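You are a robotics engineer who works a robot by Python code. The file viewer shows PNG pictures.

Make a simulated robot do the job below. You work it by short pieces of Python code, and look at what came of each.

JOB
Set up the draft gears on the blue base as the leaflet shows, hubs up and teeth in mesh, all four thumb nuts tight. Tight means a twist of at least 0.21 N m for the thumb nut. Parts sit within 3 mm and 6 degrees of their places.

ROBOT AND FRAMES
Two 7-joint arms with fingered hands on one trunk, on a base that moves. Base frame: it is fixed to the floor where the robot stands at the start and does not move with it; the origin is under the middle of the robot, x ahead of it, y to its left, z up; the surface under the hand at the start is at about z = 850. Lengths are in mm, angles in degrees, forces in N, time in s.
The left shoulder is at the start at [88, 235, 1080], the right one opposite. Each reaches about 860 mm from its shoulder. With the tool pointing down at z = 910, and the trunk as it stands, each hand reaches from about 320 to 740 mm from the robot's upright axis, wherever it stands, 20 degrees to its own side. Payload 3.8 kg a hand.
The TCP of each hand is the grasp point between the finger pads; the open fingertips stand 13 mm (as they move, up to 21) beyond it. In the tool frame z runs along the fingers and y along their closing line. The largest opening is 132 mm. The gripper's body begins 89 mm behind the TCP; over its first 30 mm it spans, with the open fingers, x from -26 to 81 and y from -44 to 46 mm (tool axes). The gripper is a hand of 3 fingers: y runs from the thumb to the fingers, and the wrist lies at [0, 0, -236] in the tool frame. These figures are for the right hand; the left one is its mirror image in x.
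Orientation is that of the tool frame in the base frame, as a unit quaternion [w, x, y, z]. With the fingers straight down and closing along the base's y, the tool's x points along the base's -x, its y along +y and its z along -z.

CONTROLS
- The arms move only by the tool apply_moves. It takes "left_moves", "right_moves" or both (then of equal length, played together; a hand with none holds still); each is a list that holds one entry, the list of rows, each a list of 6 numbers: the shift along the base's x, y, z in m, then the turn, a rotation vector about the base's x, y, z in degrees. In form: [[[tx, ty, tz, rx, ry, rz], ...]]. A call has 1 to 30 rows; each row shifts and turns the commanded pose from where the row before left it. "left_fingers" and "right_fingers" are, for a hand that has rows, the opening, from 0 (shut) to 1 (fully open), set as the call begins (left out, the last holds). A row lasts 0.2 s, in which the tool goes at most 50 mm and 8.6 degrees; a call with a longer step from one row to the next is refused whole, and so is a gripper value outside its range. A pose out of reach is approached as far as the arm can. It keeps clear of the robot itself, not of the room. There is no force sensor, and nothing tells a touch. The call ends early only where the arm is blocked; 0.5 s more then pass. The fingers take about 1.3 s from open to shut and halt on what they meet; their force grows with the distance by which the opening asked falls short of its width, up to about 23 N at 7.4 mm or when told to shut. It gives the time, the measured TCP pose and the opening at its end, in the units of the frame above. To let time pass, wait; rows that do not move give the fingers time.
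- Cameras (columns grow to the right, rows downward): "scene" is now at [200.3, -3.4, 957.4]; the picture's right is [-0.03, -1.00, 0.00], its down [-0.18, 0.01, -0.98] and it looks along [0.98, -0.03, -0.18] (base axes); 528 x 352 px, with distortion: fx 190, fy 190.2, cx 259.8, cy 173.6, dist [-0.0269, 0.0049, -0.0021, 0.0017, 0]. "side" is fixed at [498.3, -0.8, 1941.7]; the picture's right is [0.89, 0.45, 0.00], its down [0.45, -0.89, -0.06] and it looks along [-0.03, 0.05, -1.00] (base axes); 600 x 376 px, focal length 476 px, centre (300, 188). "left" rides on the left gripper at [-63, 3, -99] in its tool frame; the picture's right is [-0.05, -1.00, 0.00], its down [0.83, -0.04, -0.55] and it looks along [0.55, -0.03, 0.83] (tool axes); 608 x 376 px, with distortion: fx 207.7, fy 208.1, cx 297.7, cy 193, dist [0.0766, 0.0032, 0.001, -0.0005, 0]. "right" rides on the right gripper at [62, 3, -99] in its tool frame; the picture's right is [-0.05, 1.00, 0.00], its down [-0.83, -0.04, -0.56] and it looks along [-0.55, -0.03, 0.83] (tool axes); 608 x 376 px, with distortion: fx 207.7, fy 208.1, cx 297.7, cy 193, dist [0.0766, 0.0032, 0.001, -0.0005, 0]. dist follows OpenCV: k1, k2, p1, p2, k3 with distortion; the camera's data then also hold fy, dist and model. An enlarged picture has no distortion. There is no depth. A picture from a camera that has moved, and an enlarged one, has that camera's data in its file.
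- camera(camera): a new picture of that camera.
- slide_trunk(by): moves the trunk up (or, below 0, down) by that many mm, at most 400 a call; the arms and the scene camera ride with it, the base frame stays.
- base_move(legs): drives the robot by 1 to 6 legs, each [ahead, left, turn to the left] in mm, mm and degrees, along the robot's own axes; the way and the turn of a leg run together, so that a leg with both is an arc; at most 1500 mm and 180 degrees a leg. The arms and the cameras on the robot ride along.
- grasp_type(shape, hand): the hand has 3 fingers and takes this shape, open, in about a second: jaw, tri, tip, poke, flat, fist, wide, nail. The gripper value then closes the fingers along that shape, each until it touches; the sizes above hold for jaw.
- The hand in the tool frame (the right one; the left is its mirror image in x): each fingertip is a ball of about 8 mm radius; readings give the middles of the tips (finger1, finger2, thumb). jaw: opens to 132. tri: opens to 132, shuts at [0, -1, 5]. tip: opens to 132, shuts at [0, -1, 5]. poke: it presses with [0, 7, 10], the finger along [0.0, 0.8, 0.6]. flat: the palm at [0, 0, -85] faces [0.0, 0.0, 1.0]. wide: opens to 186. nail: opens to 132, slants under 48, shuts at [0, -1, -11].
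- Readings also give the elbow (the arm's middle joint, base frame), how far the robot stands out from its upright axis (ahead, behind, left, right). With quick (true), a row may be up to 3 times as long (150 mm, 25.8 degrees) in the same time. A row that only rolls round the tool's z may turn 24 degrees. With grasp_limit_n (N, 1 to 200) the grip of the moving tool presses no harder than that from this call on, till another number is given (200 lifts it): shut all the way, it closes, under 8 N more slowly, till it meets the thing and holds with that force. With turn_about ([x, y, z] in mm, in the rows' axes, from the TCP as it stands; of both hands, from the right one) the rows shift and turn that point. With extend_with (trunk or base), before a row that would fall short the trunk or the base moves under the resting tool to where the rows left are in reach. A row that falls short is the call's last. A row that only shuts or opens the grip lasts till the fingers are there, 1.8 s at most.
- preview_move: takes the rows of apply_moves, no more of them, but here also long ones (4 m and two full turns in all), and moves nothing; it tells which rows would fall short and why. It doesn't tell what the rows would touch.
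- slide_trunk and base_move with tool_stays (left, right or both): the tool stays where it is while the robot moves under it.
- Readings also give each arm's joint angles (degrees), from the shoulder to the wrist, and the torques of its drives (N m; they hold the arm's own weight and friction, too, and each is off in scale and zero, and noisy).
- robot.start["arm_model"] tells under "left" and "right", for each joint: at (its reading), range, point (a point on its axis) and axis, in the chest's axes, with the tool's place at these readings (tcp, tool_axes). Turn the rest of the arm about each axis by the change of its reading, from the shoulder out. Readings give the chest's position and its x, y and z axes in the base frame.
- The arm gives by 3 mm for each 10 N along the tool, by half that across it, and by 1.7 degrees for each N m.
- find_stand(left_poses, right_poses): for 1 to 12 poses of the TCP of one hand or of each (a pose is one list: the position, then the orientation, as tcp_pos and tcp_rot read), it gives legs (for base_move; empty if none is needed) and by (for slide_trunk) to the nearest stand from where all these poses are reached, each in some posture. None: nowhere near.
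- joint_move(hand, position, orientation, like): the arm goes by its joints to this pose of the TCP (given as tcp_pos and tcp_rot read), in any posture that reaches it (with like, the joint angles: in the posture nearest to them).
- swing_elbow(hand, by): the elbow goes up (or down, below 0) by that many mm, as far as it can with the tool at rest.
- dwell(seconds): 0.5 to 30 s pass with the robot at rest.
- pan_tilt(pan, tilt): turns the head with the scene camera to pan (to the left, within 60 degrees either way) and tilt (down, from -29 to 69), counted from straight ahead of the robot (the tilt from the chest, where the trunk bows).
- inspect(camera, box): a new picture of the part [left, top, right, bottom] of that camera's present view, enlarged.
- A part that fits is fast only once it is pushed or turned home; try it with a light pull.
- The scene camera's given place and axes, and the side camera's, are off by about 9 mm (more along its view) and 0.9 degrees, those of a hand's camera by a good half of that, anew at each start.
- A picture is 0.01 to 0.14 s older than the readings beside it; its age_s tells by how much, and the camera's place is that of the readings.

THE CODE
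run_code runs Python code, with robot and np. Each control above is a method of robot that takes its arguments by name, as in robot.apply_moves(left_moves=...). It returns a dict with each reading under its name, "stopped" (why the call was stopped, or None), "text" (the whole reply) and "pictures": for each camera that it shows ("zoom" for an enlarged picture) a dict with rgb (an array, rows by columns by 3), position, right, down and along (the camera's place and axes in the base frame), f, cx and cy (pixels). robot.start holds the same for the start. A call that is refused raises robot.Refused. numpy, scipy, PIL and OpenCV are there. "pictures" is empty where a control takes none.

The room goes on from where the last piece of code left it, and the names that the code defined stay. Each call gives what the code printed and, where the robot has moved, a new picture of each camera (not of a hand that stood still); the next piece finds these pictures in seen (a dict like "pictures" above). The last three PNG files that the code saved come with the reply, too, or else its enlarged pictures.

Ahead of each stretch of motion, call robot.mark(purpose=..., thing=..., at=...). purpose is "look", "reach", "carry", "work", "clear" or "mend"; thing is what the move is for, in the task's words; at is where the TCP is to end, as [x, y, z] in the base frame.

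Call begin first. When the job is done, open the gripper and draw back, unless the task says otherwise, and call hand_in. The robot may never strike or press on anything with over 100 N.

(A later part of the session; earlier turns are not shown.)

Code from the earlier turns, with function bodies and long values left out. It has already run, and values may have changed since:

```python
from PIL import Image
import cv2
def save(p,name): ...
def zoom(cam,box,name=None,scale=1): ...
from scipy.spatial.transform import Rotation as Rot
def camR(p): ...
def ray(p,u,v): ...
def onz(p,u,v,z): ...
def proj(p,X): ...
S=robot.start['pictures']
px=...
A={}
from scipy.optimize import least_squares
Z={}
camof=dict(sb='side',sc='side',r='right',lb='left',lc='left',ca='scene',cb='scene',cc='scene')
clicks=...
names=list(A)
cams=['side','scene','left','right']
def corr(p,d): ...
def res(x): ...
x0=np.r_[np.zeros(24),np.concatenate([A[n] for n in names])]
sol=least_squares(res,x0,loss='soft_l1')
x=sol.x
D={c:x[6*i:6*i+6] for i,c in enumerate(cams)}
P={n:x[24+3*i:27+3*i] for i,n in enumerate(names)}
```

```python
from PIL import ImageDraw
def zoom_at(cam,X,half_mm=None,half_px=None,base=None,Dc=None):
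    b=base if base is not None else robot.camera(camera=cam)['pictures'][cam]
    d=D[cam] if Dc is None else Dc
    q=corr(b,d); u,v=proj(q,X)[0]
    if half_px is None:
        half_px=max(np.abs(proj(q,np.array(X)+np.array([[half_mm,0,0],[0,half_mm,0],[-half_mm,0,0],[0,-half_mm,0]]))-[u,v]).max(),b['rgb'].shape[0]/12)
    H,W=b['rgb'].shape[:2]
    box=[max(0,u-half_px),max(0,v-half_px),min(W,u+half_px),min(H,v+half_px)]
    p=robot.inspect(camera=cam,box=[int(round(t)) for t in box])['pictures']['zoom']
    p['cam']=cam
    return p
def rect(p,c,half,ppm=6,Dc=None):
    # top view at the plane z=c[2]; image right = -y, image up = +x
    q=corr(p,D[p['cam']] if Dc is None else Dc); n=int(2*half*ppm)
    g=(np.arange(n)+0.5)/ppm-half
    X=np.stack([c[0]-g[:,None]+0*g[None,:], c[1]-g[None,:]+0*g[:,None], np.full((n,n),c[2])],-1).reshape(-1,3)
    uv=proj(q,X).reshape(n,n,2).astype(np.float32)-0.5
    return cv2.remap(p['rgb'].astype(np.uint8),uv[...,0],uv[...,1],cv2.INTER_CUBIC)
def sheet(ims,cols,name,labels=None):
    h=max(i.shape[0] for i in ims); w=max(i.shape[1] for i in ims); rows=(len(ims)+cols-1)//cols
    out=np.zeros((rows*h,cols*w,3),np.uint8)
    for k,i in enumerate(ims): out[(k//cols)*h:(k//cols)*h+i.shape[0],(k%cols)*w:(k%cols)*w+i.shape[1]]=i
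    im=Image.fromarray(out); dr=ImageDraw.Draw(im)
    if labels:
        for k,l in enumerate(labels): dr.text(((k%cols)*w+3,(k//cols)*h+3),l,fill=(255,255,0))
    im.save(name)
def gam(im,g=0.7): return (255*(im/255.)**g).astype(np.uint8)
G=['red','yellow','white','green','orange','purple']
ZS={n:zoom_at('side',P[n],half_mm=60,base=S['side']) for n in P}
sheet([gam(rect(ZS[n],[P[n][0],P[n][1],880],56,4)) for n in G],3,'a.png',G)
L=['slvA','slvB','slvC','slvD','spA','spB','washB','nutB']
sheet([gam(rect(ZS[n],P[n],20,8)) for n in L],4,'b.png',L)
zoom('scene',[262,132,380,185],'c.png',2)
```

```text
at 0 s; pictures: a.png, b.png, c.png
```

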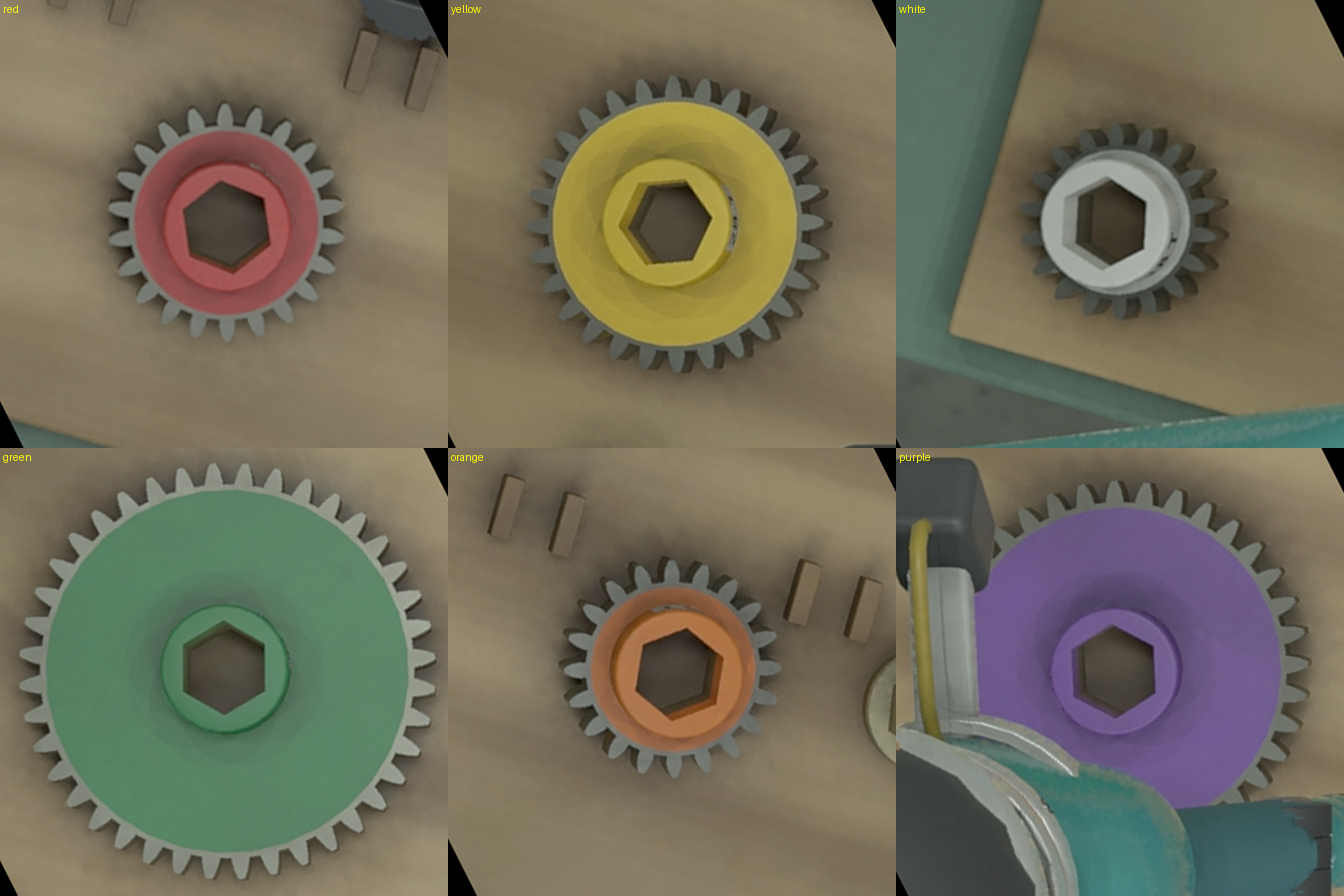

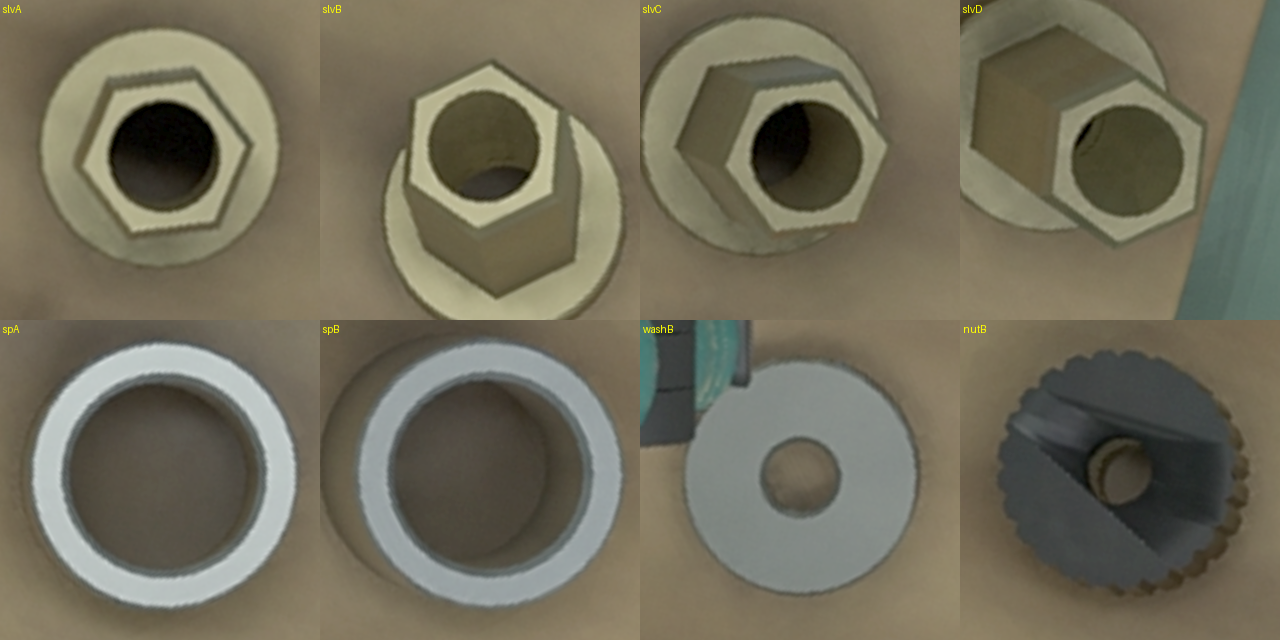

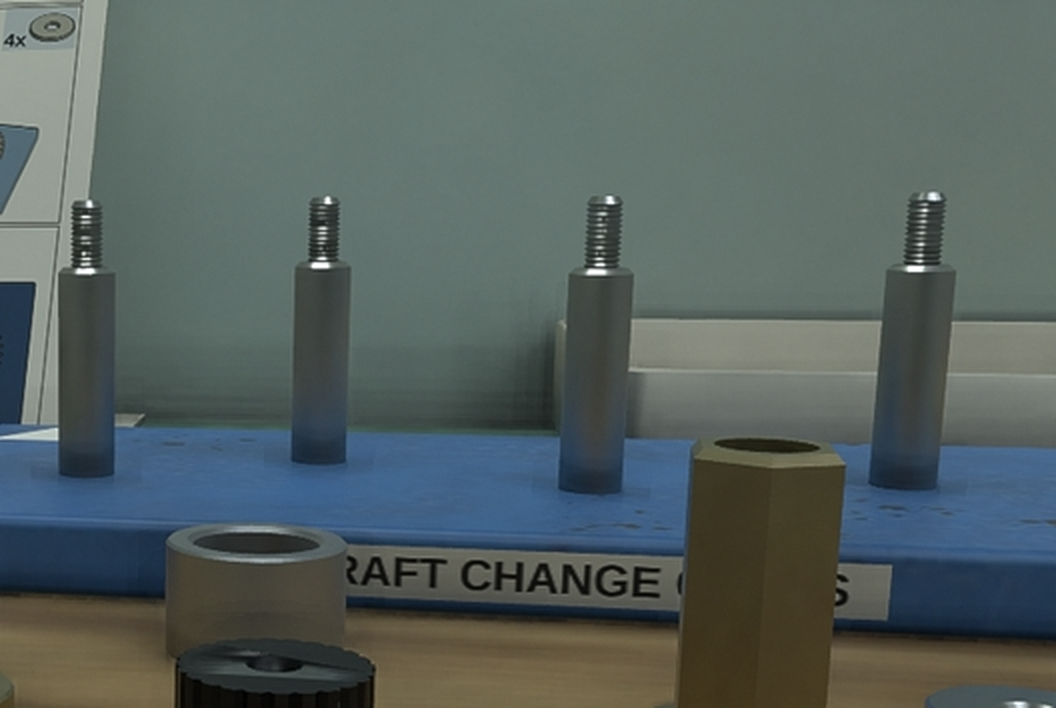

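```python
def rectv(p,c,half,z0,z1,ppm=6,Dc=None,ticks=True):
    q=corr(p,D[p['cam']] if Dc is None else Dc)
    d=np.array(c[:2])-q['position'][:2]; d/=np.linalg.norm(d); rt=np.array([d[1],-d[0]])
    n=int(2*half*ppm); m=int((z1-z0)*ppm)
    g=(np.arange(n)+0.5)/ppm-half; zz=z1-(np.arange(m)+0.5)/ppm
    X=np.stack([c[0]+rt[0]*g[None,:]+0*zz[:,None],c[1]+rt[1]*g[None,:]+0*zz[:,None],zz[:,None]+0*g[None,:]],-1).reshape(-1,3)
    uv=proj(q,X).reshape(m,n,2).astype(np.float32)-0.5
    im=gam(cv2.remap(p['rgb'].astype(np.uint8),uv[...,0],uv[...,1],cv2.INTER_CUBIC))
    if ticks:
        for z in range(int(np.ceil(z0/5)*5),int(z1),5):
            v=int((z1-z)*ppm); cv2.line(im,(0,v),(12 if z%10==0 else 6,v),(255,255,0),1)
            if z%10==0: cv2.putText(im,str(z),(14,v+4),cv2.FONT_HERSHEY_SIMPLEX,0.35,(255,255,0),1)
        for t in range(-int(half//5*5),int(half)+1,5):
            u=int((t+half)*ppm); cv2.line(im,(u,m-1),(u,m-(14 if t==0 else 6)),(255,255,0),1)
    return im
ims=[]
for n in ['s3','slvC','slvA','spB']:
    c=P[n].copy(); c[2]=(c[2]+868)/2
    ims.append(rectv(zoom_at('scene',c,half_px=30,base=S['scene']),P[n],20,860,955,8))
sheet(ims,4,'a.png')
ims=[]
for n in ['red','nutA','washB','nutD']:
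    c=P[n].copy(); c[2]=(c[2]+868)/2
    ims.append(rectv(zoom_at('scene',c,half_px=35,base=S['scene']),P[n],34,850,900,9))
sheet(ims,2,'b.png')
```

```text
at 0 s; pictures: a.png, b.png
```

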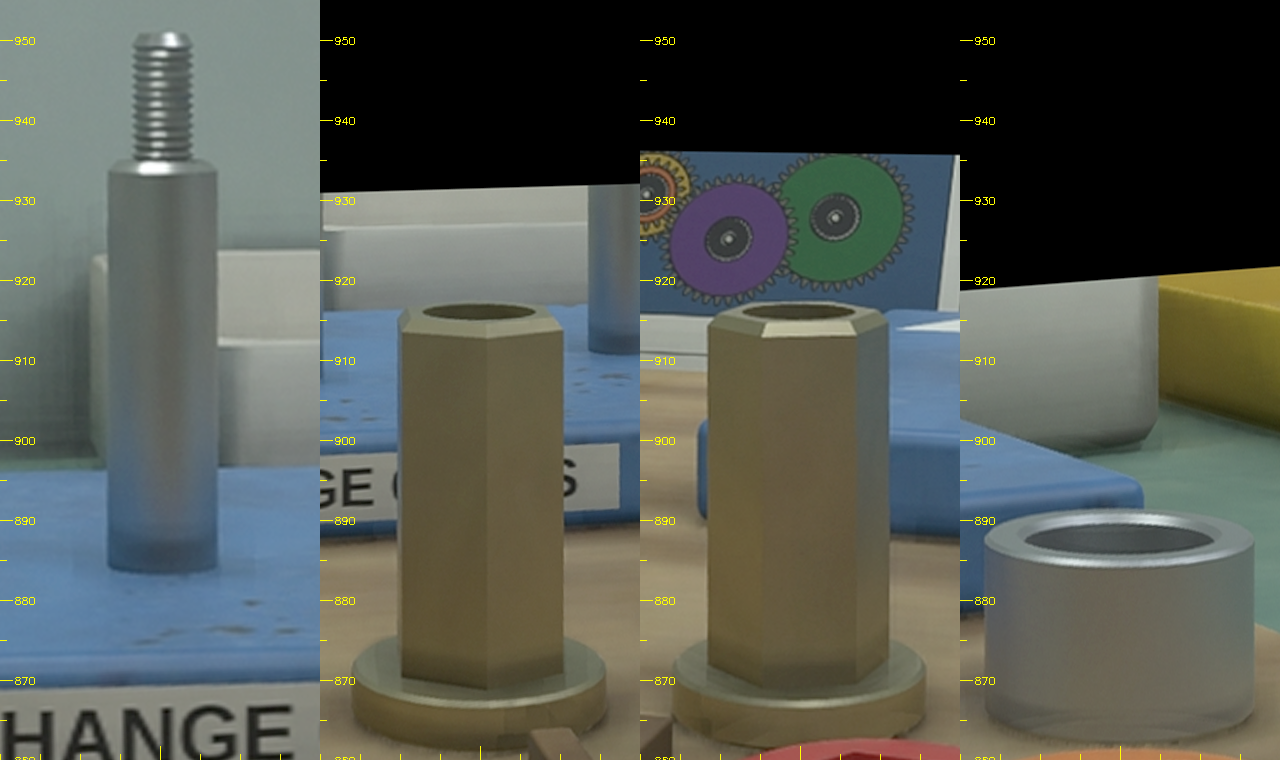

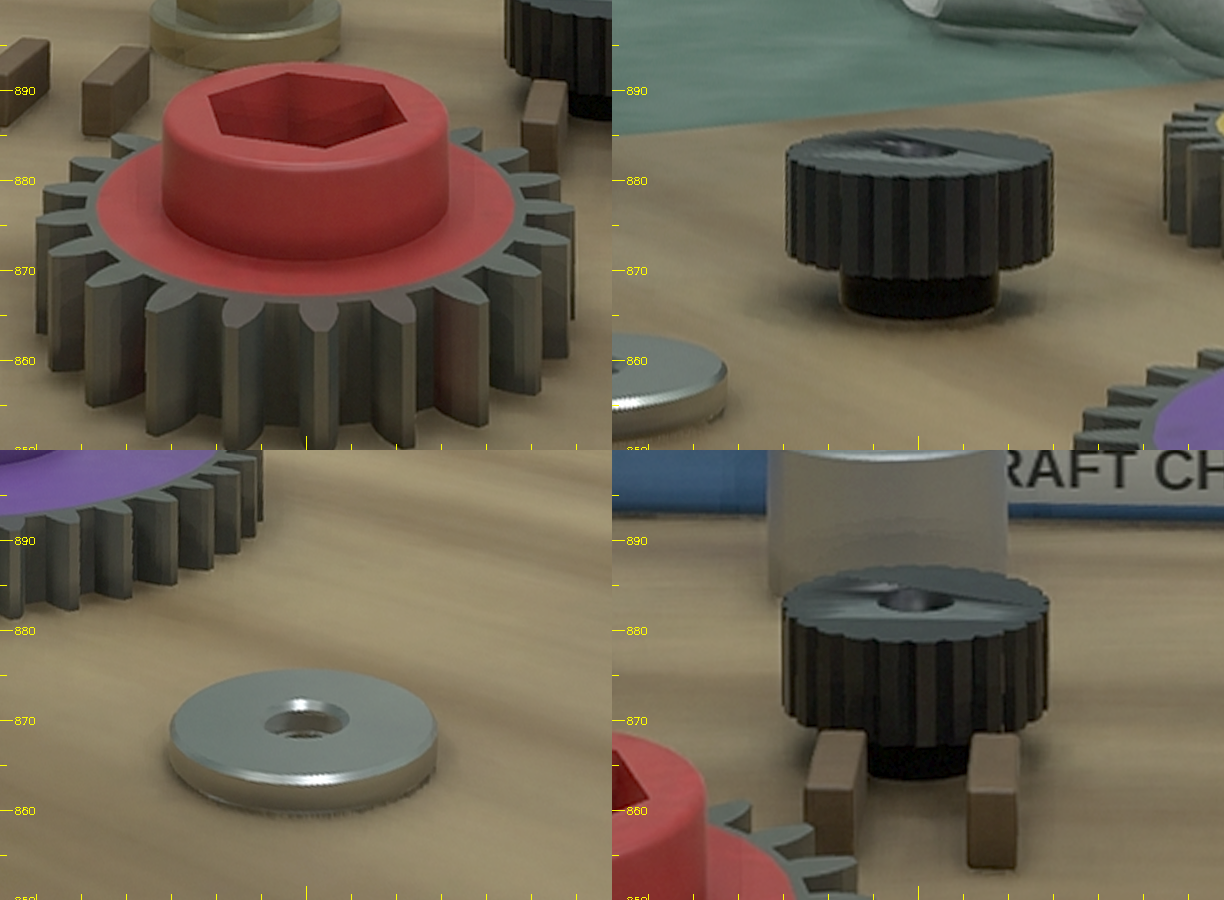

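```python
R0=np.array([[-1,0,0],[0,1,0],[0,0,-1.]])
def Rz(a): return Rot.from_euler('z',a,degrees=True).as_matrix()
def Ryaw(a): return Rz(a)@R0
def quat(R):
    q=Rot.from_matrix(R).as_quat(); return [float(q[3]),float(q[0]),float(q[1]),float(q[2])]
def Rq(q): return Rot.from_quat([q[1],q[2],q[3],q[0]]).as_matrix()
def pose(x,y,z,yaw): return [float(x),float(y),float(z)]+quat(Ryaw(yaw))
Lp=[pose(*P[n][:2],z,0) for n,z in [('slvB',910),('white',890),('yellow',890),('green',890),('purple',890),('washA',885),('nutC',885),('washB',885),('s1',1010),('s2',990),('s3',990),('s4',990)]]
Rp=[pose(*P[n][:2],z,0) for n,z in [('slvA',910),('slvD',910),('red',890),('orange',890),('spA',890),('spB',890),('s1',1010),('s2',1010),('s4',1010)]]
print(robot.find_stand(left_poses=Lp)['text'])
print(robot.find_stand(right_poses=Rp)['text'])
print(robot.find_stand(left_poses=Lp,right_poses=Rp)['text'])
# table edge, leaflet
q=corr(S['side'],D['side'])
for nm,(u,v,z) in dict(boardFL=(352,46,867),boardFR=(154,257,867),boardBL=(475,158,867),tabEdge1=(368,20,850),tabEdge2=(95,320,850),leafBL=(498,146,850),leafBR=(376,280,850)).items():
    print(nm,onz(q,u,v,z).round(0))
zoom('side',[60,60,260,260],'a.png',2)
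```

```text
legs: [[0.0, -75.0, 0.0], [0.0, 0.0, -30.0]]
by: -100.0
legs: [[75.0, 150.0, 0.0]]
by: 0.0
legs: None
by: None
boardFL [436. 395. 867.]
boardFR [ 253. -236.  867.]
boardBL [800. 289. 867.]
tabEdge1 [441. 474. 850.]
tabEdge2 [ 196. -426.  850.]
leafBL [841. 343. 850.]
leafBR [724. -59. 850.]
at 0 s; pictures: scene, side, a.png
```

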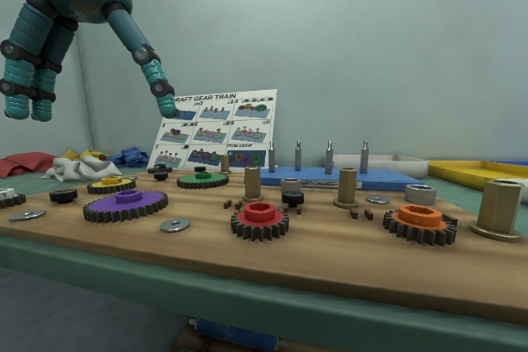

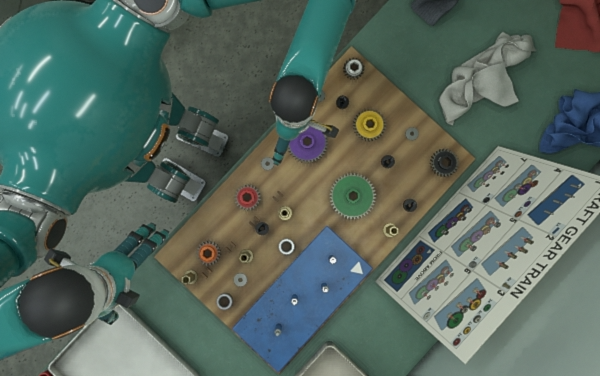

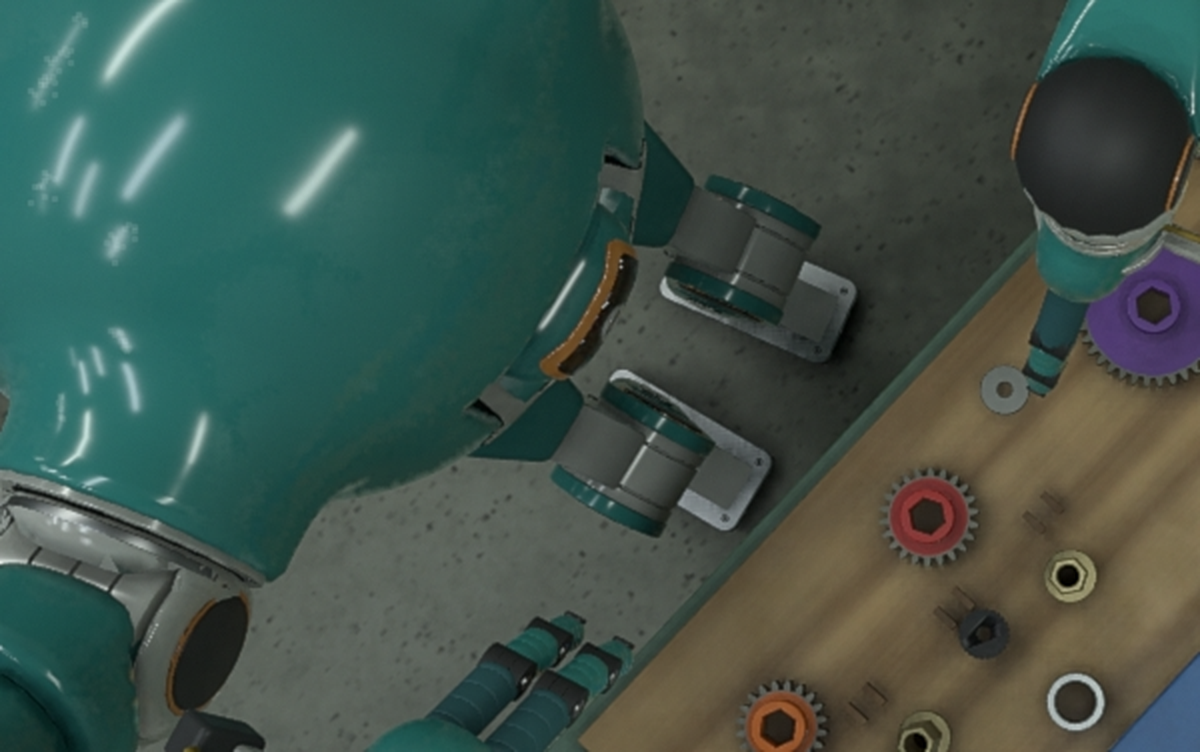

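```python
AM=robot.start['arm_model']
def fk_chest(h,q):
    m=AM[h]; R=np.eye(3); t=np.zeros(3); pts=[]
    for i in range(7):
        a=np.array(m['axis'][i]); a=a/np.linalg.norm(a); p=np.array(m['point'][i])
        pts.append(R@p+t)
        Ri=Rot.from_rotvec(a*np.radians(q[i]-m['at'][i])).as_matrix()
        t=R@(p-Ri@p)+t; R=R@Ri
    return R@np.array(m['tcp'])+t, R@np.array(m['tool_axes']).T, pts
CP=np.array(robot.start['chest position']); CA=np.array(robot.start['chest axes']).T
for h in ('left','right'):
    p,R,pts=fk_chest(h,AM[h]['at']); print(h,(CP+CA@p).round(1),(CA@R).round(3),[(CP+CA@t).round(0) for t in pts])
def ik(h,pos,R,q0,stand=(0,0,0),wj=0.02):
    Rs=Rz(stand[2]); pc=CA.T@(Rs.T@(np.array(pos)-[stand[0],stand[1],0])-CP); Rc=CA.T@Rs.T@R
    rg=np.array(AM[h]['range']); mid=rg.mean(1); hw=(rg[:,1]-rg[:,0])/2
    def f(q):
        p,Rr,_=fk_chest(h,q)
        return np.r_[p-pc,np.degrees(Rot.from_matrix(Rr@Rc.T).as_rotvec())*3,wj*30*((q-mid)/hw)**3]
    s=least_squares(f,np.clip(q0,rg[:,0]+1,rg[:,1]-1),bounds=(rg[:,0],rg[:,1]),max_nfev=60)
    return s.x,np.linalg.norm(s.fun[:6])
r=robot.preview_move(right_moves=[[[0.158,0.185,-0.28,0,0,0],[0,0,0.1,0,0,0],[0.136,-0.042,0,0,0,0],[0,0,0,0,0,90],[0,0,0,0,0,90]]])
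print(r)
for n,z in [('slvA',905),('slvD',905),('red',890),('s1',1000),('s4',1000)]:
    for yaw in (0,90,180,-90):
        q,e=ik('right',[*P[n][:2],z],Ryaw(yaw),np.array(AM['right']['at'])*[1,1,1,1,1,1,0]); print(n,yaw,q.round(0),round(e,1))
```

```text
left [413.1 150.3 986.2] [[-1.    -0.001 -0.001]
 [-0.001  1.    -0.002]
 [ 0.001 -0.002 -1.   ]] [array([  59.,  173., 1064.]), array([  88.,  234., 1079.]), array([ 161.,  298., 1088.]), array([ 347.,  424., 1122.]), array([ 387.,  341., 1160.]), array([ 413.,  151., 1223.]), array([ 413.,  151., 1168.])]
right [ 313.6 -201.4 1190.4] [[-1.  0.  0.]
 [ 0.  1.  0.]
 [-0.  0. -1.]] [array([  59., -175., 1064.]), array([  69., -243., 1062.]), array([  77., -298., 1141.]), array([ 117., -408., 1337.]), array([ 184., -351., 1383.]), array([ 314., -202., 1427.]), array([ 314., -201., 1372.])]
{'stopped': None, 'text': 'right hand would fall short: row 1, 2, 3, 4, 5 (row 1: joint 2 at its end (1 is at the shoulder); short by 232.0 mm and 0.0 degrees; another posture of the arm reaches the last pose; with extend_with the robot looks for a place from which the rows are in reach)\nright fingertips at the last pose, as now bent (base frame): [[619.0, -132.0, 1006.0], [595.0, -132.0, 1006.0], [607.0, 17.0, 1007.0]]', 'right hand would fall short': 'row 1, 2, 3, 4, 5 (row 1: joint 2 at its end (1 is at the shoulder); short by 232.0 mm and 0.0 degrees; another posture of the arm reaches the last pose; with extend_with the robot looks for a place from which the rows are in reach)', 'right fingertips at the last pose, as now bent (base frame)': [[619.0, -132.0, 1006.0], [595.0, -132.0, 1006.0], [607.0, 17.0, 1007.0]], 'pictures': {}}
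slvA 0 [-53. 147.  90. 115. -77.  59. 164.] 84.8
slvA 90 [-53. 147.  90. 115. -77.  59.  74.] 84.8
slvA 180 [-53. 147.  90. 115. -77.  59. -16.] 84.7
slvA -90 [ -53.  147.   90.  115.  -77.   59. -106.] 84.7
slvD 0 [ -7. 132.  41. 133. -64.  66. 152.] 0.0
slvD 90 [-11. 131.  46. 133. -65.  68.  63.] 0.0
slvD 180 [ -8. 132.  42. 133. -64.  67. -27.] 0.0
slvD -90 [ -19.  128.   55.  133.  -67.   72. -115.] 0.0
red 0 [-51. 147.  89. 125. -76.  61. 172.] 65.8
red 90 [-51. 147.  90. 126. -78.  61.  85.] 65.6
red 180 [-51. 147.  90. 126. -78.  61.  -5.] 65.5
red -90 [-51. 147.  90. 126. -78.  61. -95.] 65.5
s1 0 [-47. 147.  90.  94. -71.  63. 145.] 104.8
s1 90 [-47. 147.  90.  94. -71.  63.  55.] 104.8
s1 180 [-47. 147.  90.  94. -71.  63. -35.] 104.7
s1 -90 [ -47.  147.   90.   94.  -71.   63. -125.] 104.7
s4 0 [-47. 147.  90.  77. -70.  92. 127.] 16.3
s4 90 [-47. 147.  90.  77. -70.  92.  37.] 16.3
s4 180 [-47. 147.  90.  77. -70.  92. -53.] 16.2
s4 -90 [ -47.  147.   90.   77.  -70.   92. -143.] 16.2
at 0 s; pictures: scene, side
```

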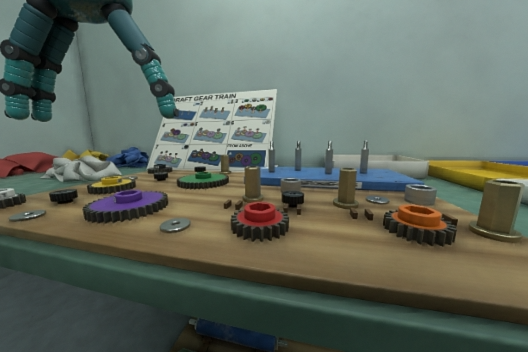

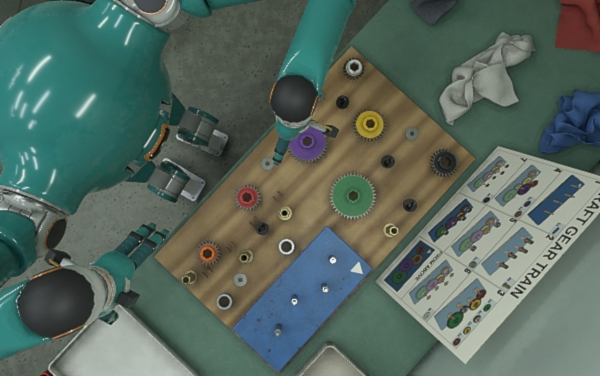

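```python
import time
_M={}
for h in AM:
    if h not in('left','right'): continue
    ax=np.array(AM[h]['axis'],float); ax/=np.linalg.norm(ax,axis=1)[:,None]
    K=[np.array([[0,-a[2],a[1]],[a[2],0,-a[0]],[-a[1],a[0],0]]) for a in ax]
    _M[h]=(ax,K,[k@k for k in K],np.array(AM[h]['point'],float),np.array(AM[h]['at'],float),np.array(AM[h]['tcp'],float),np.array(AM[h]['tool_axes'],float).T,np.array(AM[h]['range'],float))
def fkj(h,q):
    ax,K,K2,pt,at,tcp,ta,rg=_M[h]; R=np.eye(3); t=np.zeros(3); W=np.zeros((7,3)); Pp=np.zeros((7,3))
    th=np.radians(q-at)
    for i in range(7):
        W[i]=R@ax[i]; Pp[i]=R@pt[i]+t
        Ri=np.eye(3)+np.sin(th[i])*K[i]+(1-np.cos(th[i]))*K2[i]
        t=R@(pt[i]-Ri@pt[i])+t; R=R@Ri
    p=R@tcp+t
    J=np.r_[np.cross(W,p-Pp).T,W.T*200]
    return p,R@ta,J,Pp
def ik(h,pos,R,q0,stand=(0,0,0),dz=0,it=60):
    Rs=Rz(stand[2]); pc=CA.T@(Rs.T@(np.array(pos,float)-[stand[0],stand[1],dz])-CP); Rc=CA.T@Rs.T@R
    rg=_M[h][7]; mid=rg.mean(1); hw=(rg[:,1]-rg[:,0])/2; q=np.array(q0,float)
    for k in range(it):
        p,Rr,J,Pp=fkj(h,q); E=Rc@Rr.T
        e=np.r_[pc-p,cv2.Rodrigues(E)[0].ravel()*200]
        Ji=J.T@np.linalg.inv(J@J.T+25*np.eye(6))
        u=(q-mid)/hw; g=-0.15*u**7; g[6]=0
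        dq=Ji@e+((np.eye(7)-Ji@J)@g if k<it-8 else 0)
        dq=dq*min(1,0.3/max(1e-9,np.abs(dq).max()))
        q=q+np.degrees(dq); q[:6]=np.clip(q[:6],rg[:6,0],rg[:6,1])
    q[6]=(q[6]+180)%360-180
    return q,np.linalg.norm(e),np.min(np.minimum(q-rg[:,0],rg[:,1]-q)[:6])
qL=np.array(AM['left']['at']); qR=np.array([108.6,65.8,48.7,119.2,72.5,108,7.8])
for s in ([108.6,65.8,48.7,119.2,72.5,108,7.8],[108.6,65.8,48.7,119.2,-72.5,108,7.8],[108.6,65.8,-48.7,119.2,-72.5,108,-7.8],[108.6,65.8,-48.7,119.2,72.5,108,-7.8]):
    p,R,J,Pp=fkj('right',np.array(s)); print(s,(CP+CA@p).round(0),(CA@R).round(2).tolist(),(CP+CA@Pp[3]).round(0))
```

```text
[108.6, 65.8, 48.7, 119.2, 72.5, 108, 7.8] [  27. -569. 1159.] [[-0.16, 0.91, -0.38], [0.91, -0.01, -0.41], [-0.38, -0.41, -0.83]] [ 318. -457. 1134.]
[108.6, 65.8, 48.7, 119.2, -72.5, 108, 7.8] [ 251. -280. 1383.] [[0.66, 0.49, 0.57], [-0.54, -0.22, 0.82], [0.52, -0.85, 0.12]] [ 318. -457. 1134.]
[108.6, 65.8, -48.7, 119.2, -72.5, 108, -7.8] [ 413. -151.  986.] [[1.0, -0.0, -0.0], [-0.0, -1.0, 0.0], [-0.0, -0.0, -1.0]] [ 347. -426. 1122.]
[108.6, 65.8, -48.7, 119.2, 72.5, 108, -7.8] [ 269. -260. 1375.] [[-0.79, -0.05, -0.61], [0.4, -0.79, -0.46], [-0.47, -0.61, 0.65]] [ 347. -426. 1122.]
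at 0 s; pictures: none, as the robot has not moved
```

```python
T=[(n,[P[n][0],P[n][1],z]) for n,z in [('slvA',910),('slvB',910),('slvC',910),('slvD',910),('red',890),('yellow',890),('white',890),('green',890),('orange',890),('purple',890),('spA',885),('spB',885),('washA',880),('washB',880),('washC',880),('washD',880),('nutA',885),('nutB',885),('nutC',885),('nutD',885),('s1',1000),('s2',1000),('s3',1000),('s4',1000)]]
def table(stand,dz=0):
    out={}
    for h in('left','right'):
        row=[]
        for n,p in T:
            q,e,m=ik(h,p,Ryaw(stand[2]+(0 if h=='left' else 180)),qL,stand,dz,it=40)
            row.append(f"{n}:{m:.0f}/{q[3]:.0f}" if e<1 else f"{n}:--")
        print(h,' '.join(row))
t0=time.time()
for st in [(0,0,0),(40,-10,-15),(25,-70,-15),(40,-10,-25),(55,30,-25),(30,-50,-20)]:
    print(st); table(st)
print(time.time()-t0)
```

```text
(0, 0, 0)
left slvA:27/96 slvB:-- slvC:27/80 slvD:25/71 red:30/113 yellow:24/94 white:25/112 green:25/76 orange:30/88 purple:25/119 spA:27/76 spB:18/44 washA:23/62 washB:20/124 washC:27/63 washD:18/126 nutA:25/113 nutB:24/71 nutC:-- nutD:29/94 s1:14/31 s2:-- s3:-- s4:--
right slvA:27/100 slvB:-- slvC:25/119 slvD:4/140 red:24/120 yellow:-- white:-- green:23/44 orange:7/137 purple:28/77 spA:27/99 spB:23/121 washA:-- washB:30/105 washC:25/119 washD:18/47 nutA:-- nutB:-- nutC:-- nutD:28/113 s1:18/59 s2:18/61 s3:19/80 s4:17/82
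(40, -10, -15)
left slvA:23/121 slvB:23/73 slvC:29/106 slvD:29/95 red:9/135 yellow:27/117 white:14/129 green:25/106 orange:31/110 purple:4/140 spA:28/105 spB:28/81 washA:26/93 washB:-- washC:29/94 washD:0/144 nutA:12/132 nutB:25/101 nutC:24/73 nutD:25/119 s1:20/80 s2:19/65 s3:20/66 s4:16/42
right slvA:28/91 slvB:-- slvC:28/112 slvD:9/135 red:31/112 yellow:-- white:-- green:-- orange:13/131 purple:20/64 spA:29/90 spB:27/116 washA:-- washB:31/97 washC:29/113 washD:-- nutA:-- nutB:-- nutC:-- nutD:30/105 s1:17/44 s2:17/47 s3:20/71 s4:19/75
(25, -70, -15)
left slvA:19/125 slvB:22/72 slvC:28/114 slvD:30/108 red:3/141 yellow:33/110 white:13/119 green:24/105 orange:24/120 purple:7/137 spA:27/111 spB:29/94 washA:26/84 washB:-- washC:29/104 washD:7/137 nutA:18/126 nutB:25/96 nutC:23/70 nutD:19/125 s1:19/84 s2:19/72 s3:20/76 s4:19/59
right slvA:27/77 slvB:-- slvC:29/103 slvD:14/130 red:31/99 yellow:-- white:-- green:-- orange:20/124 purple:3/32 spA:28/79 spB:28/111 washA:-- washB:26/81 washC:29/106 washD:-- nutA:-- nutB:-- nutC:-- nutD:30/94 s1:-- s2:12/14 s3:19/61 s4:19/68
(40, -10, -25)
left slvA:14/130 slvB:22/85 slvC:28/116 slvD:29/105 red:1/143 yellow:21/123 white:-- green:25/115 orange:25/119 purple:-- spA:27/116 spB:29/93 washA:35/99 washB:-- washC:29/105 washD:-- nutA:6/138 nutB:30/108 nutC:24/85 nutD:16/128 s1:19/92 s2:19/80 s3:20/81 s4:19/63
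right slvA:28/79 slvB:-- slvC:29/102 slvD:18/126 red:31/103 yellow:-- white:-- green:-- orange:22/122 purple:8/50 spA:28/78 spB:28/106 washA:-- washB:27/88 washC:29/102 washD:-- nutA:-- nutB:-- nutC:-- nutD:30/95 s1:-- s2:-- s3:18/54 s4:18/58
(55, 30, -25)
left slvA:17/127 slvB:22/87 slvC:28/110 slvD:29/96 red:5/139 yellow:17/127 white:-- green:25/116 orange:30/111 purple:-- spA:28/112 spB:28/85 washA:35/105 washB:-- washC:29/98 washD:-- nutA:1/143 nutB:28/112 nutC:24/88 nutD:20/124 s1:19/90 s2:19/76 s3:20/75 s4:18/54
right slvA:28/89 slvB:-- slvC:28/108 slvD:15/129 red:31/111 yellow:-- white:-- green:-- orange:17/127 purple:17/67 spA:29/86 spB:28/109 washA:-- washB:31/98 washC:29/107 washD:-- nutA:-- nutB:-- nutC:-- nutD:30/103 s1:15/33 s2:15/33 s3:19/63 s4:19/64
(30, -50, -20)
left slvA:16/128 slvB:22/79 slvC:27/117 slvD:30/108 red:1/143 yellow:28/115 white:6/124 green:25/110 orange:22/122 purple:3/141 spA:27/114 spB:29/96 washA:30/91 washB:-- washC:29/106 washD:2/142 nutA:13/131 nutB:27/101 nutC:23/77 nutD:16/128 s1:19/89 s2:19/77 s3:20/80 s4:19/64
right slvA:27/76 slvB:-- slvC:29/101 slvD:16/128 red:31/99 yellow:-- white:-- green:-- orange:22/122 purple:2/35 spA:28/76 spB:29/108 washA:-- washB:25/81 washC:29/103 washD:-- nutA:-- nutB:-- nutC:-- nutD:30/93 s1:-- s2:-- s3:19/56 s4:19/62
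4.794418811798096
at 0 s; pictures: none, as the robot has not moved
```

```python
TD=dict(T)
LA=['slvB','yellow','white','green','purple','washA','washD','nutA','nutB','nutC','s1','s2','s3','s4']
RA=['slvA','slvC','slvD','red','orange','spA','spB','washB','washC','nutD','s1','s2','s3','s4']
out=[]
for sx in (10,20,30,40):
  for sy in (-40,-20,0,20):
    for hd in (-9,-12,-15):
        st=(sx,sy,hd); ms=[]
        for h,lst in (('left',LA),('right',RA)):
            for n in lst:
                if n in('yellow','green','washA','nutB','slvA','slvC','spA','spB','washC','nutD','red','nutA','washB','s3'): continue
                q,e,m=ik(h,TD[n],Ryaw(hd+(0 if h=='left' else 180)),qL,st,it=30)
                ms.append((min(m,(q[3]-20)/2) if e<1 else -e,h[0]+n))
        out.append((round(min(ms)[0],1),st,min(ms)[1]))
out.sort(reverse=True); print(out[:12])
```

```text
[(np.float64(6.3), (30, -40, -9), 'rslvD'), (np.float64(5.2), (30, -40, -12), 'lwashD'), (np.float64(5.2), (20, -40, -12), 'rs1'), (np.float64(4.4), (40, -40, -9), 'rslvD'), (np.float64(4.2), (30, -20, -12), 'lwashD'), (np.float64(3.3), (40, -40, -12), 'lwashD'), (np.float64(3.3), (30, -40, -15), 'rs1'), (np.float64(3.1), (20, -40, -9), 'ls4'), (np.float64(2.9), (40, -20, -9), 'ls4'), (np.float64(2.3), (30, -20, -15), 'lwashD'), (np.float64(2.2), (40, -20, -12), 'lwashD'), (np.float64(2.0), (20, -20, -12), 'ls4')]
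at 0 s; pictures: none, as the robot has not moved
```

```python
def prev_rel(h,stand,seq,cur=None):
    p=np.array(cur[0] if cur else robot.start[h+'_tcp_pos'],float); yaw=cur[1] if cur else 0
    rows=[]
    for (X,y) in seq:
        Xr=Rz(-stand[2])@(np.array(X,float)-[stand[0],stand[1],0]); yr=y-stand[2]
        rows.append(list((Xr-p)/1000)+[0,0,yr-yaw]); p=Xr; yaw=yr
    r=robot.preview_move(**{h+'_moves':[rows]}); return r['text'].split('\n')[0]
st=(28,-35,-11)
def at(n,z): return [P[n][0],P[n][1],z]
for y in (-105,-15,75):
  for n,s in (('slvB','s1'),('green','s4'),('white','s3'),('purple','s3'),('washD','s2'),('washA','s1'),('nutA','s4'),('nutC','s3')):
    print(y,n,prev_rel('left',st,[(at(n,960),y),(at(n,875),y),(at(n,990),y),(at(s,1000),y),(at(s,910),y)]))
```

```text
-105 slvB every row is in reach
-105 green every row is in reach
-105 white every row is in reach
-105 purple every row is in reach
-105 washD every row is in reach
-105 washA every row is in reach
-105 nutA every row is in reach
-105 nutC every row is in reach
-15 slvB every row is in reach
-15 green every row is in reach
-15 white every row is in reach
-15 purple every row is in reach
-15 washD every row is in reach
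-15 washA every row is in reach
-15 nutA every row is in reach
-15 nutC every row is in reach
75 slvB every row is in reach
75 green every row is in reach
75 white every row is in reach
75 purple every row is in reach
75 washD every row is in reach
75 washA every row is in reach
75 nutA every row is in reach
75 nutC every row is in reach
at 0 s; pictures: scene, side
```

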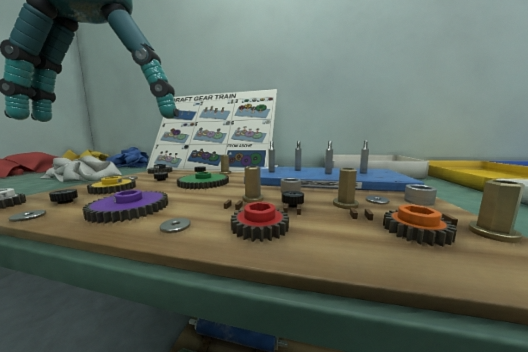

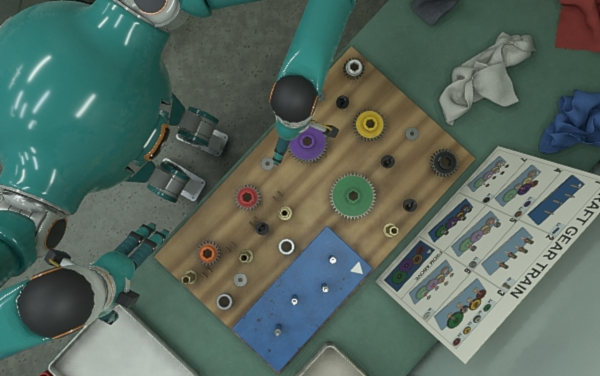

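```python
from scipy.ndimage import map_coordinates, gaussian_filter
def circ(r,z,n=72,a0=0,a1=360):
    a=np.radians(np.linspace(a0,a1,n,endpoint=False)); 
    return np.c_[r*np.cos(a),r*np.sin(a),np.full(n,z)],np.c_[-np.sin(a),np.cos(a),np.zeros(n)]
def hexa(af,z,n=8,m=0.18):
    Rr=af/np.sqrt(3); Ps=[];Ts=[]
    for k in range(6):
        a=np.radians(60*k); b=np.radians(60*k+60); A_=np.array([Rr*np.cos(a),Rr*np.sin(a),z]); B_=np.array([Rr*np.cos(b),Rr*np.sin(b),z])
        for t in np.linspace(m,1-m,n): Ps.append(A_+(B_-A_)*t); Ts.append((B_-A_)/Rr)
    return np.array(Ps),np.array(Ts)
def cat(*cs): return np.vstack([c[0] for c in cs]),np.vstack([c[1] for c in cs])
def Robj(s): return Rot.from_rotvec(np.radians([s.get('tx',0),s.get('ty',0),0])).as_matrix()@Rz(s.get('a',0))
def world(s,c):
    R=Robj(s); return c[0]@R.T+[s['x'],s['y'],s['z']],c[1]@R.T
def camq(p): return corr(p,D[p['cam']])
def prep(p):
    if '_f' not in p:
        im=np.sqrt(p['rgb'].astype(np.float32)/255.+0.01)
        p['_f']=[gaussian_filter(im[...,c],0.8) for c in range(3)]
    return p['_f']
def finger_mask(p):
    if '_m' not in p:
        hsv=cv2.cvtColor(cv2.GaussianBlur(p['rgb'].astype(np.uint8),(5,5),0),cv2.COLOR_RGB2HSV)
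        m=((hsv[...,0]>80)&(hsv[...,0]<99)&(hsv[...,1]>95)).astype(np.uint8)
        m=cv2.morphologyEx(m,cv2.MORPH_OPEN,np.ones((5,5),np.uint8))
        p['_m']=cv2.dilate(m,np.ones((9,9),np.uint8))
    return p['_m']
def edges(p,q,X,Tn,rng,minp=0.012):
    uv=proj(q,X); t=proj(q,X+Tn*0.05)-uv; t/=np.linalg.norm(t,axis=1)[:,None]+1e-12; nn=np.c_[t[:,1],-t[:,0]]
    s=np.arange(-rng-1,rng+1.01,0.5); F=prep(p); H,W=F[0].shape
    prof=0
    for k in (-1.5,0,1.5):
        pts=uv[:,None,:]+s[None,:,None]*nn[:,None,:]+k*t[:,None,:]-0.5
        prof=prof+np.stack([map_coordinates(f,[pts[...,1],pts[...,0]],order=1,mode='nearest') for f in F],-1)/3
    g=np.linalg.norm(prof[:,2:]-prof[:,:-2],axis=-1); ss=s[1:-1]
    w=g*np.exp(-0.5*(ss/(rng*0.9))**2); w[:,0]=0; w[:,-1]=0
    loc=np.zeros_like(g,bool); loc[:,1:-1]=(g[:,1:-1]>=g[:,:-2])&(g[:,1:-1]>=g[:,2:])
    i=np.argmax(w*loc,1); i=np.clip(i,1,len(ss)-2); r=np.arange(len(i))
    a,b,c=g[r,i-1],g[r,i],g[r,i+1]; den=a-2*b+c; off=np.where(den<-1e-9,0.5*(a-c)/np.minimum(den,-1e-9),0)
    e=uv+nn*(ss[i]+0.5*np.clip(off,-1,1))[:,None]
    ok=(b>minp)&loc[r,i]&(e[:,0]>3)&(e[:,0]<W-3)&(e[:,1]>3)&(e[:,1]<H-3)
    m=finger_mask(p); ok&=m[np.clip(e[:,1].astype(int),0,H-1),np.clip(e[:,0].astype(int),0,W-1)]==0
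    return e,nn,ok
def fit(pics,model,s0,free,rngs_mm=(2,1,0.5,0.4),prior=None,fs=0.12):
    s=dict(s0); qs=[camq(p) for p in pics]
    for rg in rngs_mm:
        obs=[]
        for p,q in zip(pics,qs):
            ppm=q['f']/((np.array([s['x'],s['y'],s['z']])-q['position'])@q['along'])
            s_ref=dict(s); X,Tn=world(s,model(s,q,s_ref)); e,nn,ok=edges(p,q,X,Tn,max(2,rg*ppm)); obs.append((q,e,nn,ok,ppm,s_ref))
        def f(v):
            t=dict(s); t.update(zip(free,v)); r=[]
            for q,e,nn,ok,ppm,s_ref in obs:
                X,_=world(t,model(t,q,s_ref)); r.append((np.sum((proj(q,X)-e)*nn,1)/ppm)[ok])
            if prior: r.append(np.array([(t[k]-m)/sd*0.3 for k,(m,sd) in prior.items()]))
            return np.concatenate(r)
        so=least_squares(f,[s[k] for k in free],loss='cauchy',f_scale=max(fs,rg*0.2),diff_step=None,x_scale=1.0)
        s.update(zip(free,so.x))
    s['rms']=float(np.median(np.abs(so.fun))*1.48); s['n']=len(so.fun); s['inl']=int((np.abs(so.fun)<0.25).sum())
    return s
def overlay(p,items,g=0.7,crop=None,size=None):
    q=camq(p); k=2; im=cv2.resize(gam(p['rgb'],g),None,fx=k,fy=k,interpolation=cv2.INTER_CUBIC); allp=[]
    for j,(model,s) in enumerate(items):
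        X,_=world(s,model(s,q,s)); uv=proj(q,X)*k; allp.append(uv)
        for u,v in uv:
            if abs(u)<5000 and abs(v)<5000: cv2.circle(im,(int((u-0.5)*16),int((v-0.5)*16)),14,[(255,0,255),(0,255,0),(255,255,0),(0,255,255)][j%4],-1,cv2.LINE_AA,4)
    if crop:
        a=np.vstack(allp); c=(a.min(0)+a.max(0))/2; h=(a.max(0)-a.min(0)).max()/2*crop
        M=np.array([[size/(2*h),0,-(c[0]-h)*size/(2*h)],[0,size/(2*h),-(c[1]-h)*size/(2*h)]])
        im=cv2.warpAffine(im,M,(size,size),flags=cv2.INTER_AREA if h*2>size else cv2.INTER_LINEAR)
    return im
def sf(s): return {k:(round(float(v),2)) for k,v in s.items()}
NT=dict(red=22,yellow=28,white=18,green=40,orange=20,purple=36)
def m_gear(s,q,ref): return cat(hexa(s['af'],0),circ(s['rd'],-s['hh']))
def tooth_phase(p,s,N,zoff,a0=None,rr=None,show=False):
    # angle (base frame) of a tooth's middle, from the brightness round the pitch circle on the face
    q=camq(p); F=prep(p); a=np.arange(0,360,0.25); R=Robj(dict(s,a=0)); out=0
    m=finger_mask(p); H,W=m.shape
    for r in (rr or (N*1.25-1,N*1.25,N*1.25+1)):
        X=np.c_[r*np.cos(np.radians(a)),r*np.sin(np.radians(a)),np.full(len(a),zoff)]@R.T+[s['x'],s['y'],s['z']]
        uv=proj(q,X)-0.5; out=out+map_coordinates(F[2],[uv[:,1],uv[:,0]],order=1,mode='nearest')
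    ok=(uv[:,0]>2)&(uv[:,0]<W-2)&(uv[:,1]>2)&(uv[:,1]<H-2); ok&=m[np.clip(uv[:,1].astype(int),0,H-1),np.clip(uv[:,0].astype(int),0,W-1)]==0
    from scipy.ndimage import uniform_filter1d
    hp=out-uniform_filter1d(out,int(1440/N),mode='wrap')
    if a0 is not None: ok&=np.abs((a-a0[0]+180)%360-180)<a0[1]
    c=np.sum((hp*np.exp(1j*N*np.radians(a)))[ok])
    best=max(range(14,46),key=lambda n:abs(np.sum((hp*np.exp(1j*n*np.radians(a)))[ok])))
    return np.degrees(np.angle(c))/N, abs(c)/max(1,ok.sum()), best
O={}
a0=dict(red=5,yellow=35,white=5,green=0,orange=45,purple=3)
ims=[]
for n in G:
    s=dict(x=P[n][0],y=P[n][1],z=888.3,a=a0[n],af=20.6,rd=NT[n]*1.25-4.1,hh=10)
    s=fit([ZS[n]],m_gear,s,['x','y','a','af','rd']); O[n]=s
    ph=tooth_phase(ZS[n],s,NT[n],-10); print(n,sf(s),np.round(ph,2),'tooth-hex',round((ph[0]-s['a'])%(360/NT[n]),2),'pitch',round(360/NT[n],2))
    ims.append(overlay(ZS[n],[(m_gear,s)],crop=1.3,size=420))
sheet(ims,3,'a.png',G)
```

```text
red {'x': 380.85, 'y': -23.0, 'z': 888.3, 'a': 8.22, 'af': 20.36, 'rd': 22.97, 'hh': 10.0, 'rms': 0.03, 'n': 120.0, 'inl': 120.0} [ 0.57  0.17 22.  ] tooth-hex 8.72 pitch 16.36
yellow {'x': 552.28, 'y': 247.9, 'z': 888.3, 'a': 34.97, 'af': 20.32, 'rd': 30.58, 'hh': 10.0, 'rms': 0.04, 'n': 120.0, 'inl': 113.0} [ 0.76  0.14 28.  ] tooth-hex 4.36 pitch 12.86
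white {'x': 462.98, 'y': 347.92, 'z': 888.3, 'a': -3.14, 'af': 20.32, 'rd': 18.17, 'hh': 10.0, 'rms': 0.04, 'n': 115.0, 'inl': 106.0} [ 0.89  0.09 18.  ] tooth-hex 4.03 pitch 20.0
green {'x': 589.85, 'y': 85.77, 'z': 888.3, 'a': 0.33, 'af': 20.3, 'rd': 45.35, 'hh': 10.0, 'rms': 0.05, 'n': 120.0, 'inl': 120.0} [ 4.05  0.2  40.  ] tooth-hex 3.71 pitch 9.0
orange {'x': 359.47, 'y': -172.78, 'z': 888.3, 'a': 50.64, 'af': 20.29, 'rd': 20.54, 'hh': 10.0, 'rms': 0.04, 'n': 120.0, 'inl': 120.0} [ 0.7   0.18 20.  ] tooth-hex 4.06 pitch 18.0
purple {'x': 444.04, 'y': 148.78, 'z': 888.3, 'a': 2.65, 'af': 20.28, 'rd': 40.42, 'hh': 10.0, 'rms': 0.05, 'n': 103.0, 'inl': 92.0} [ 1.67  0.09 36.  ] tooth-hex 9.03 pitch 10.0
at 0 s; pictures: a.png
```

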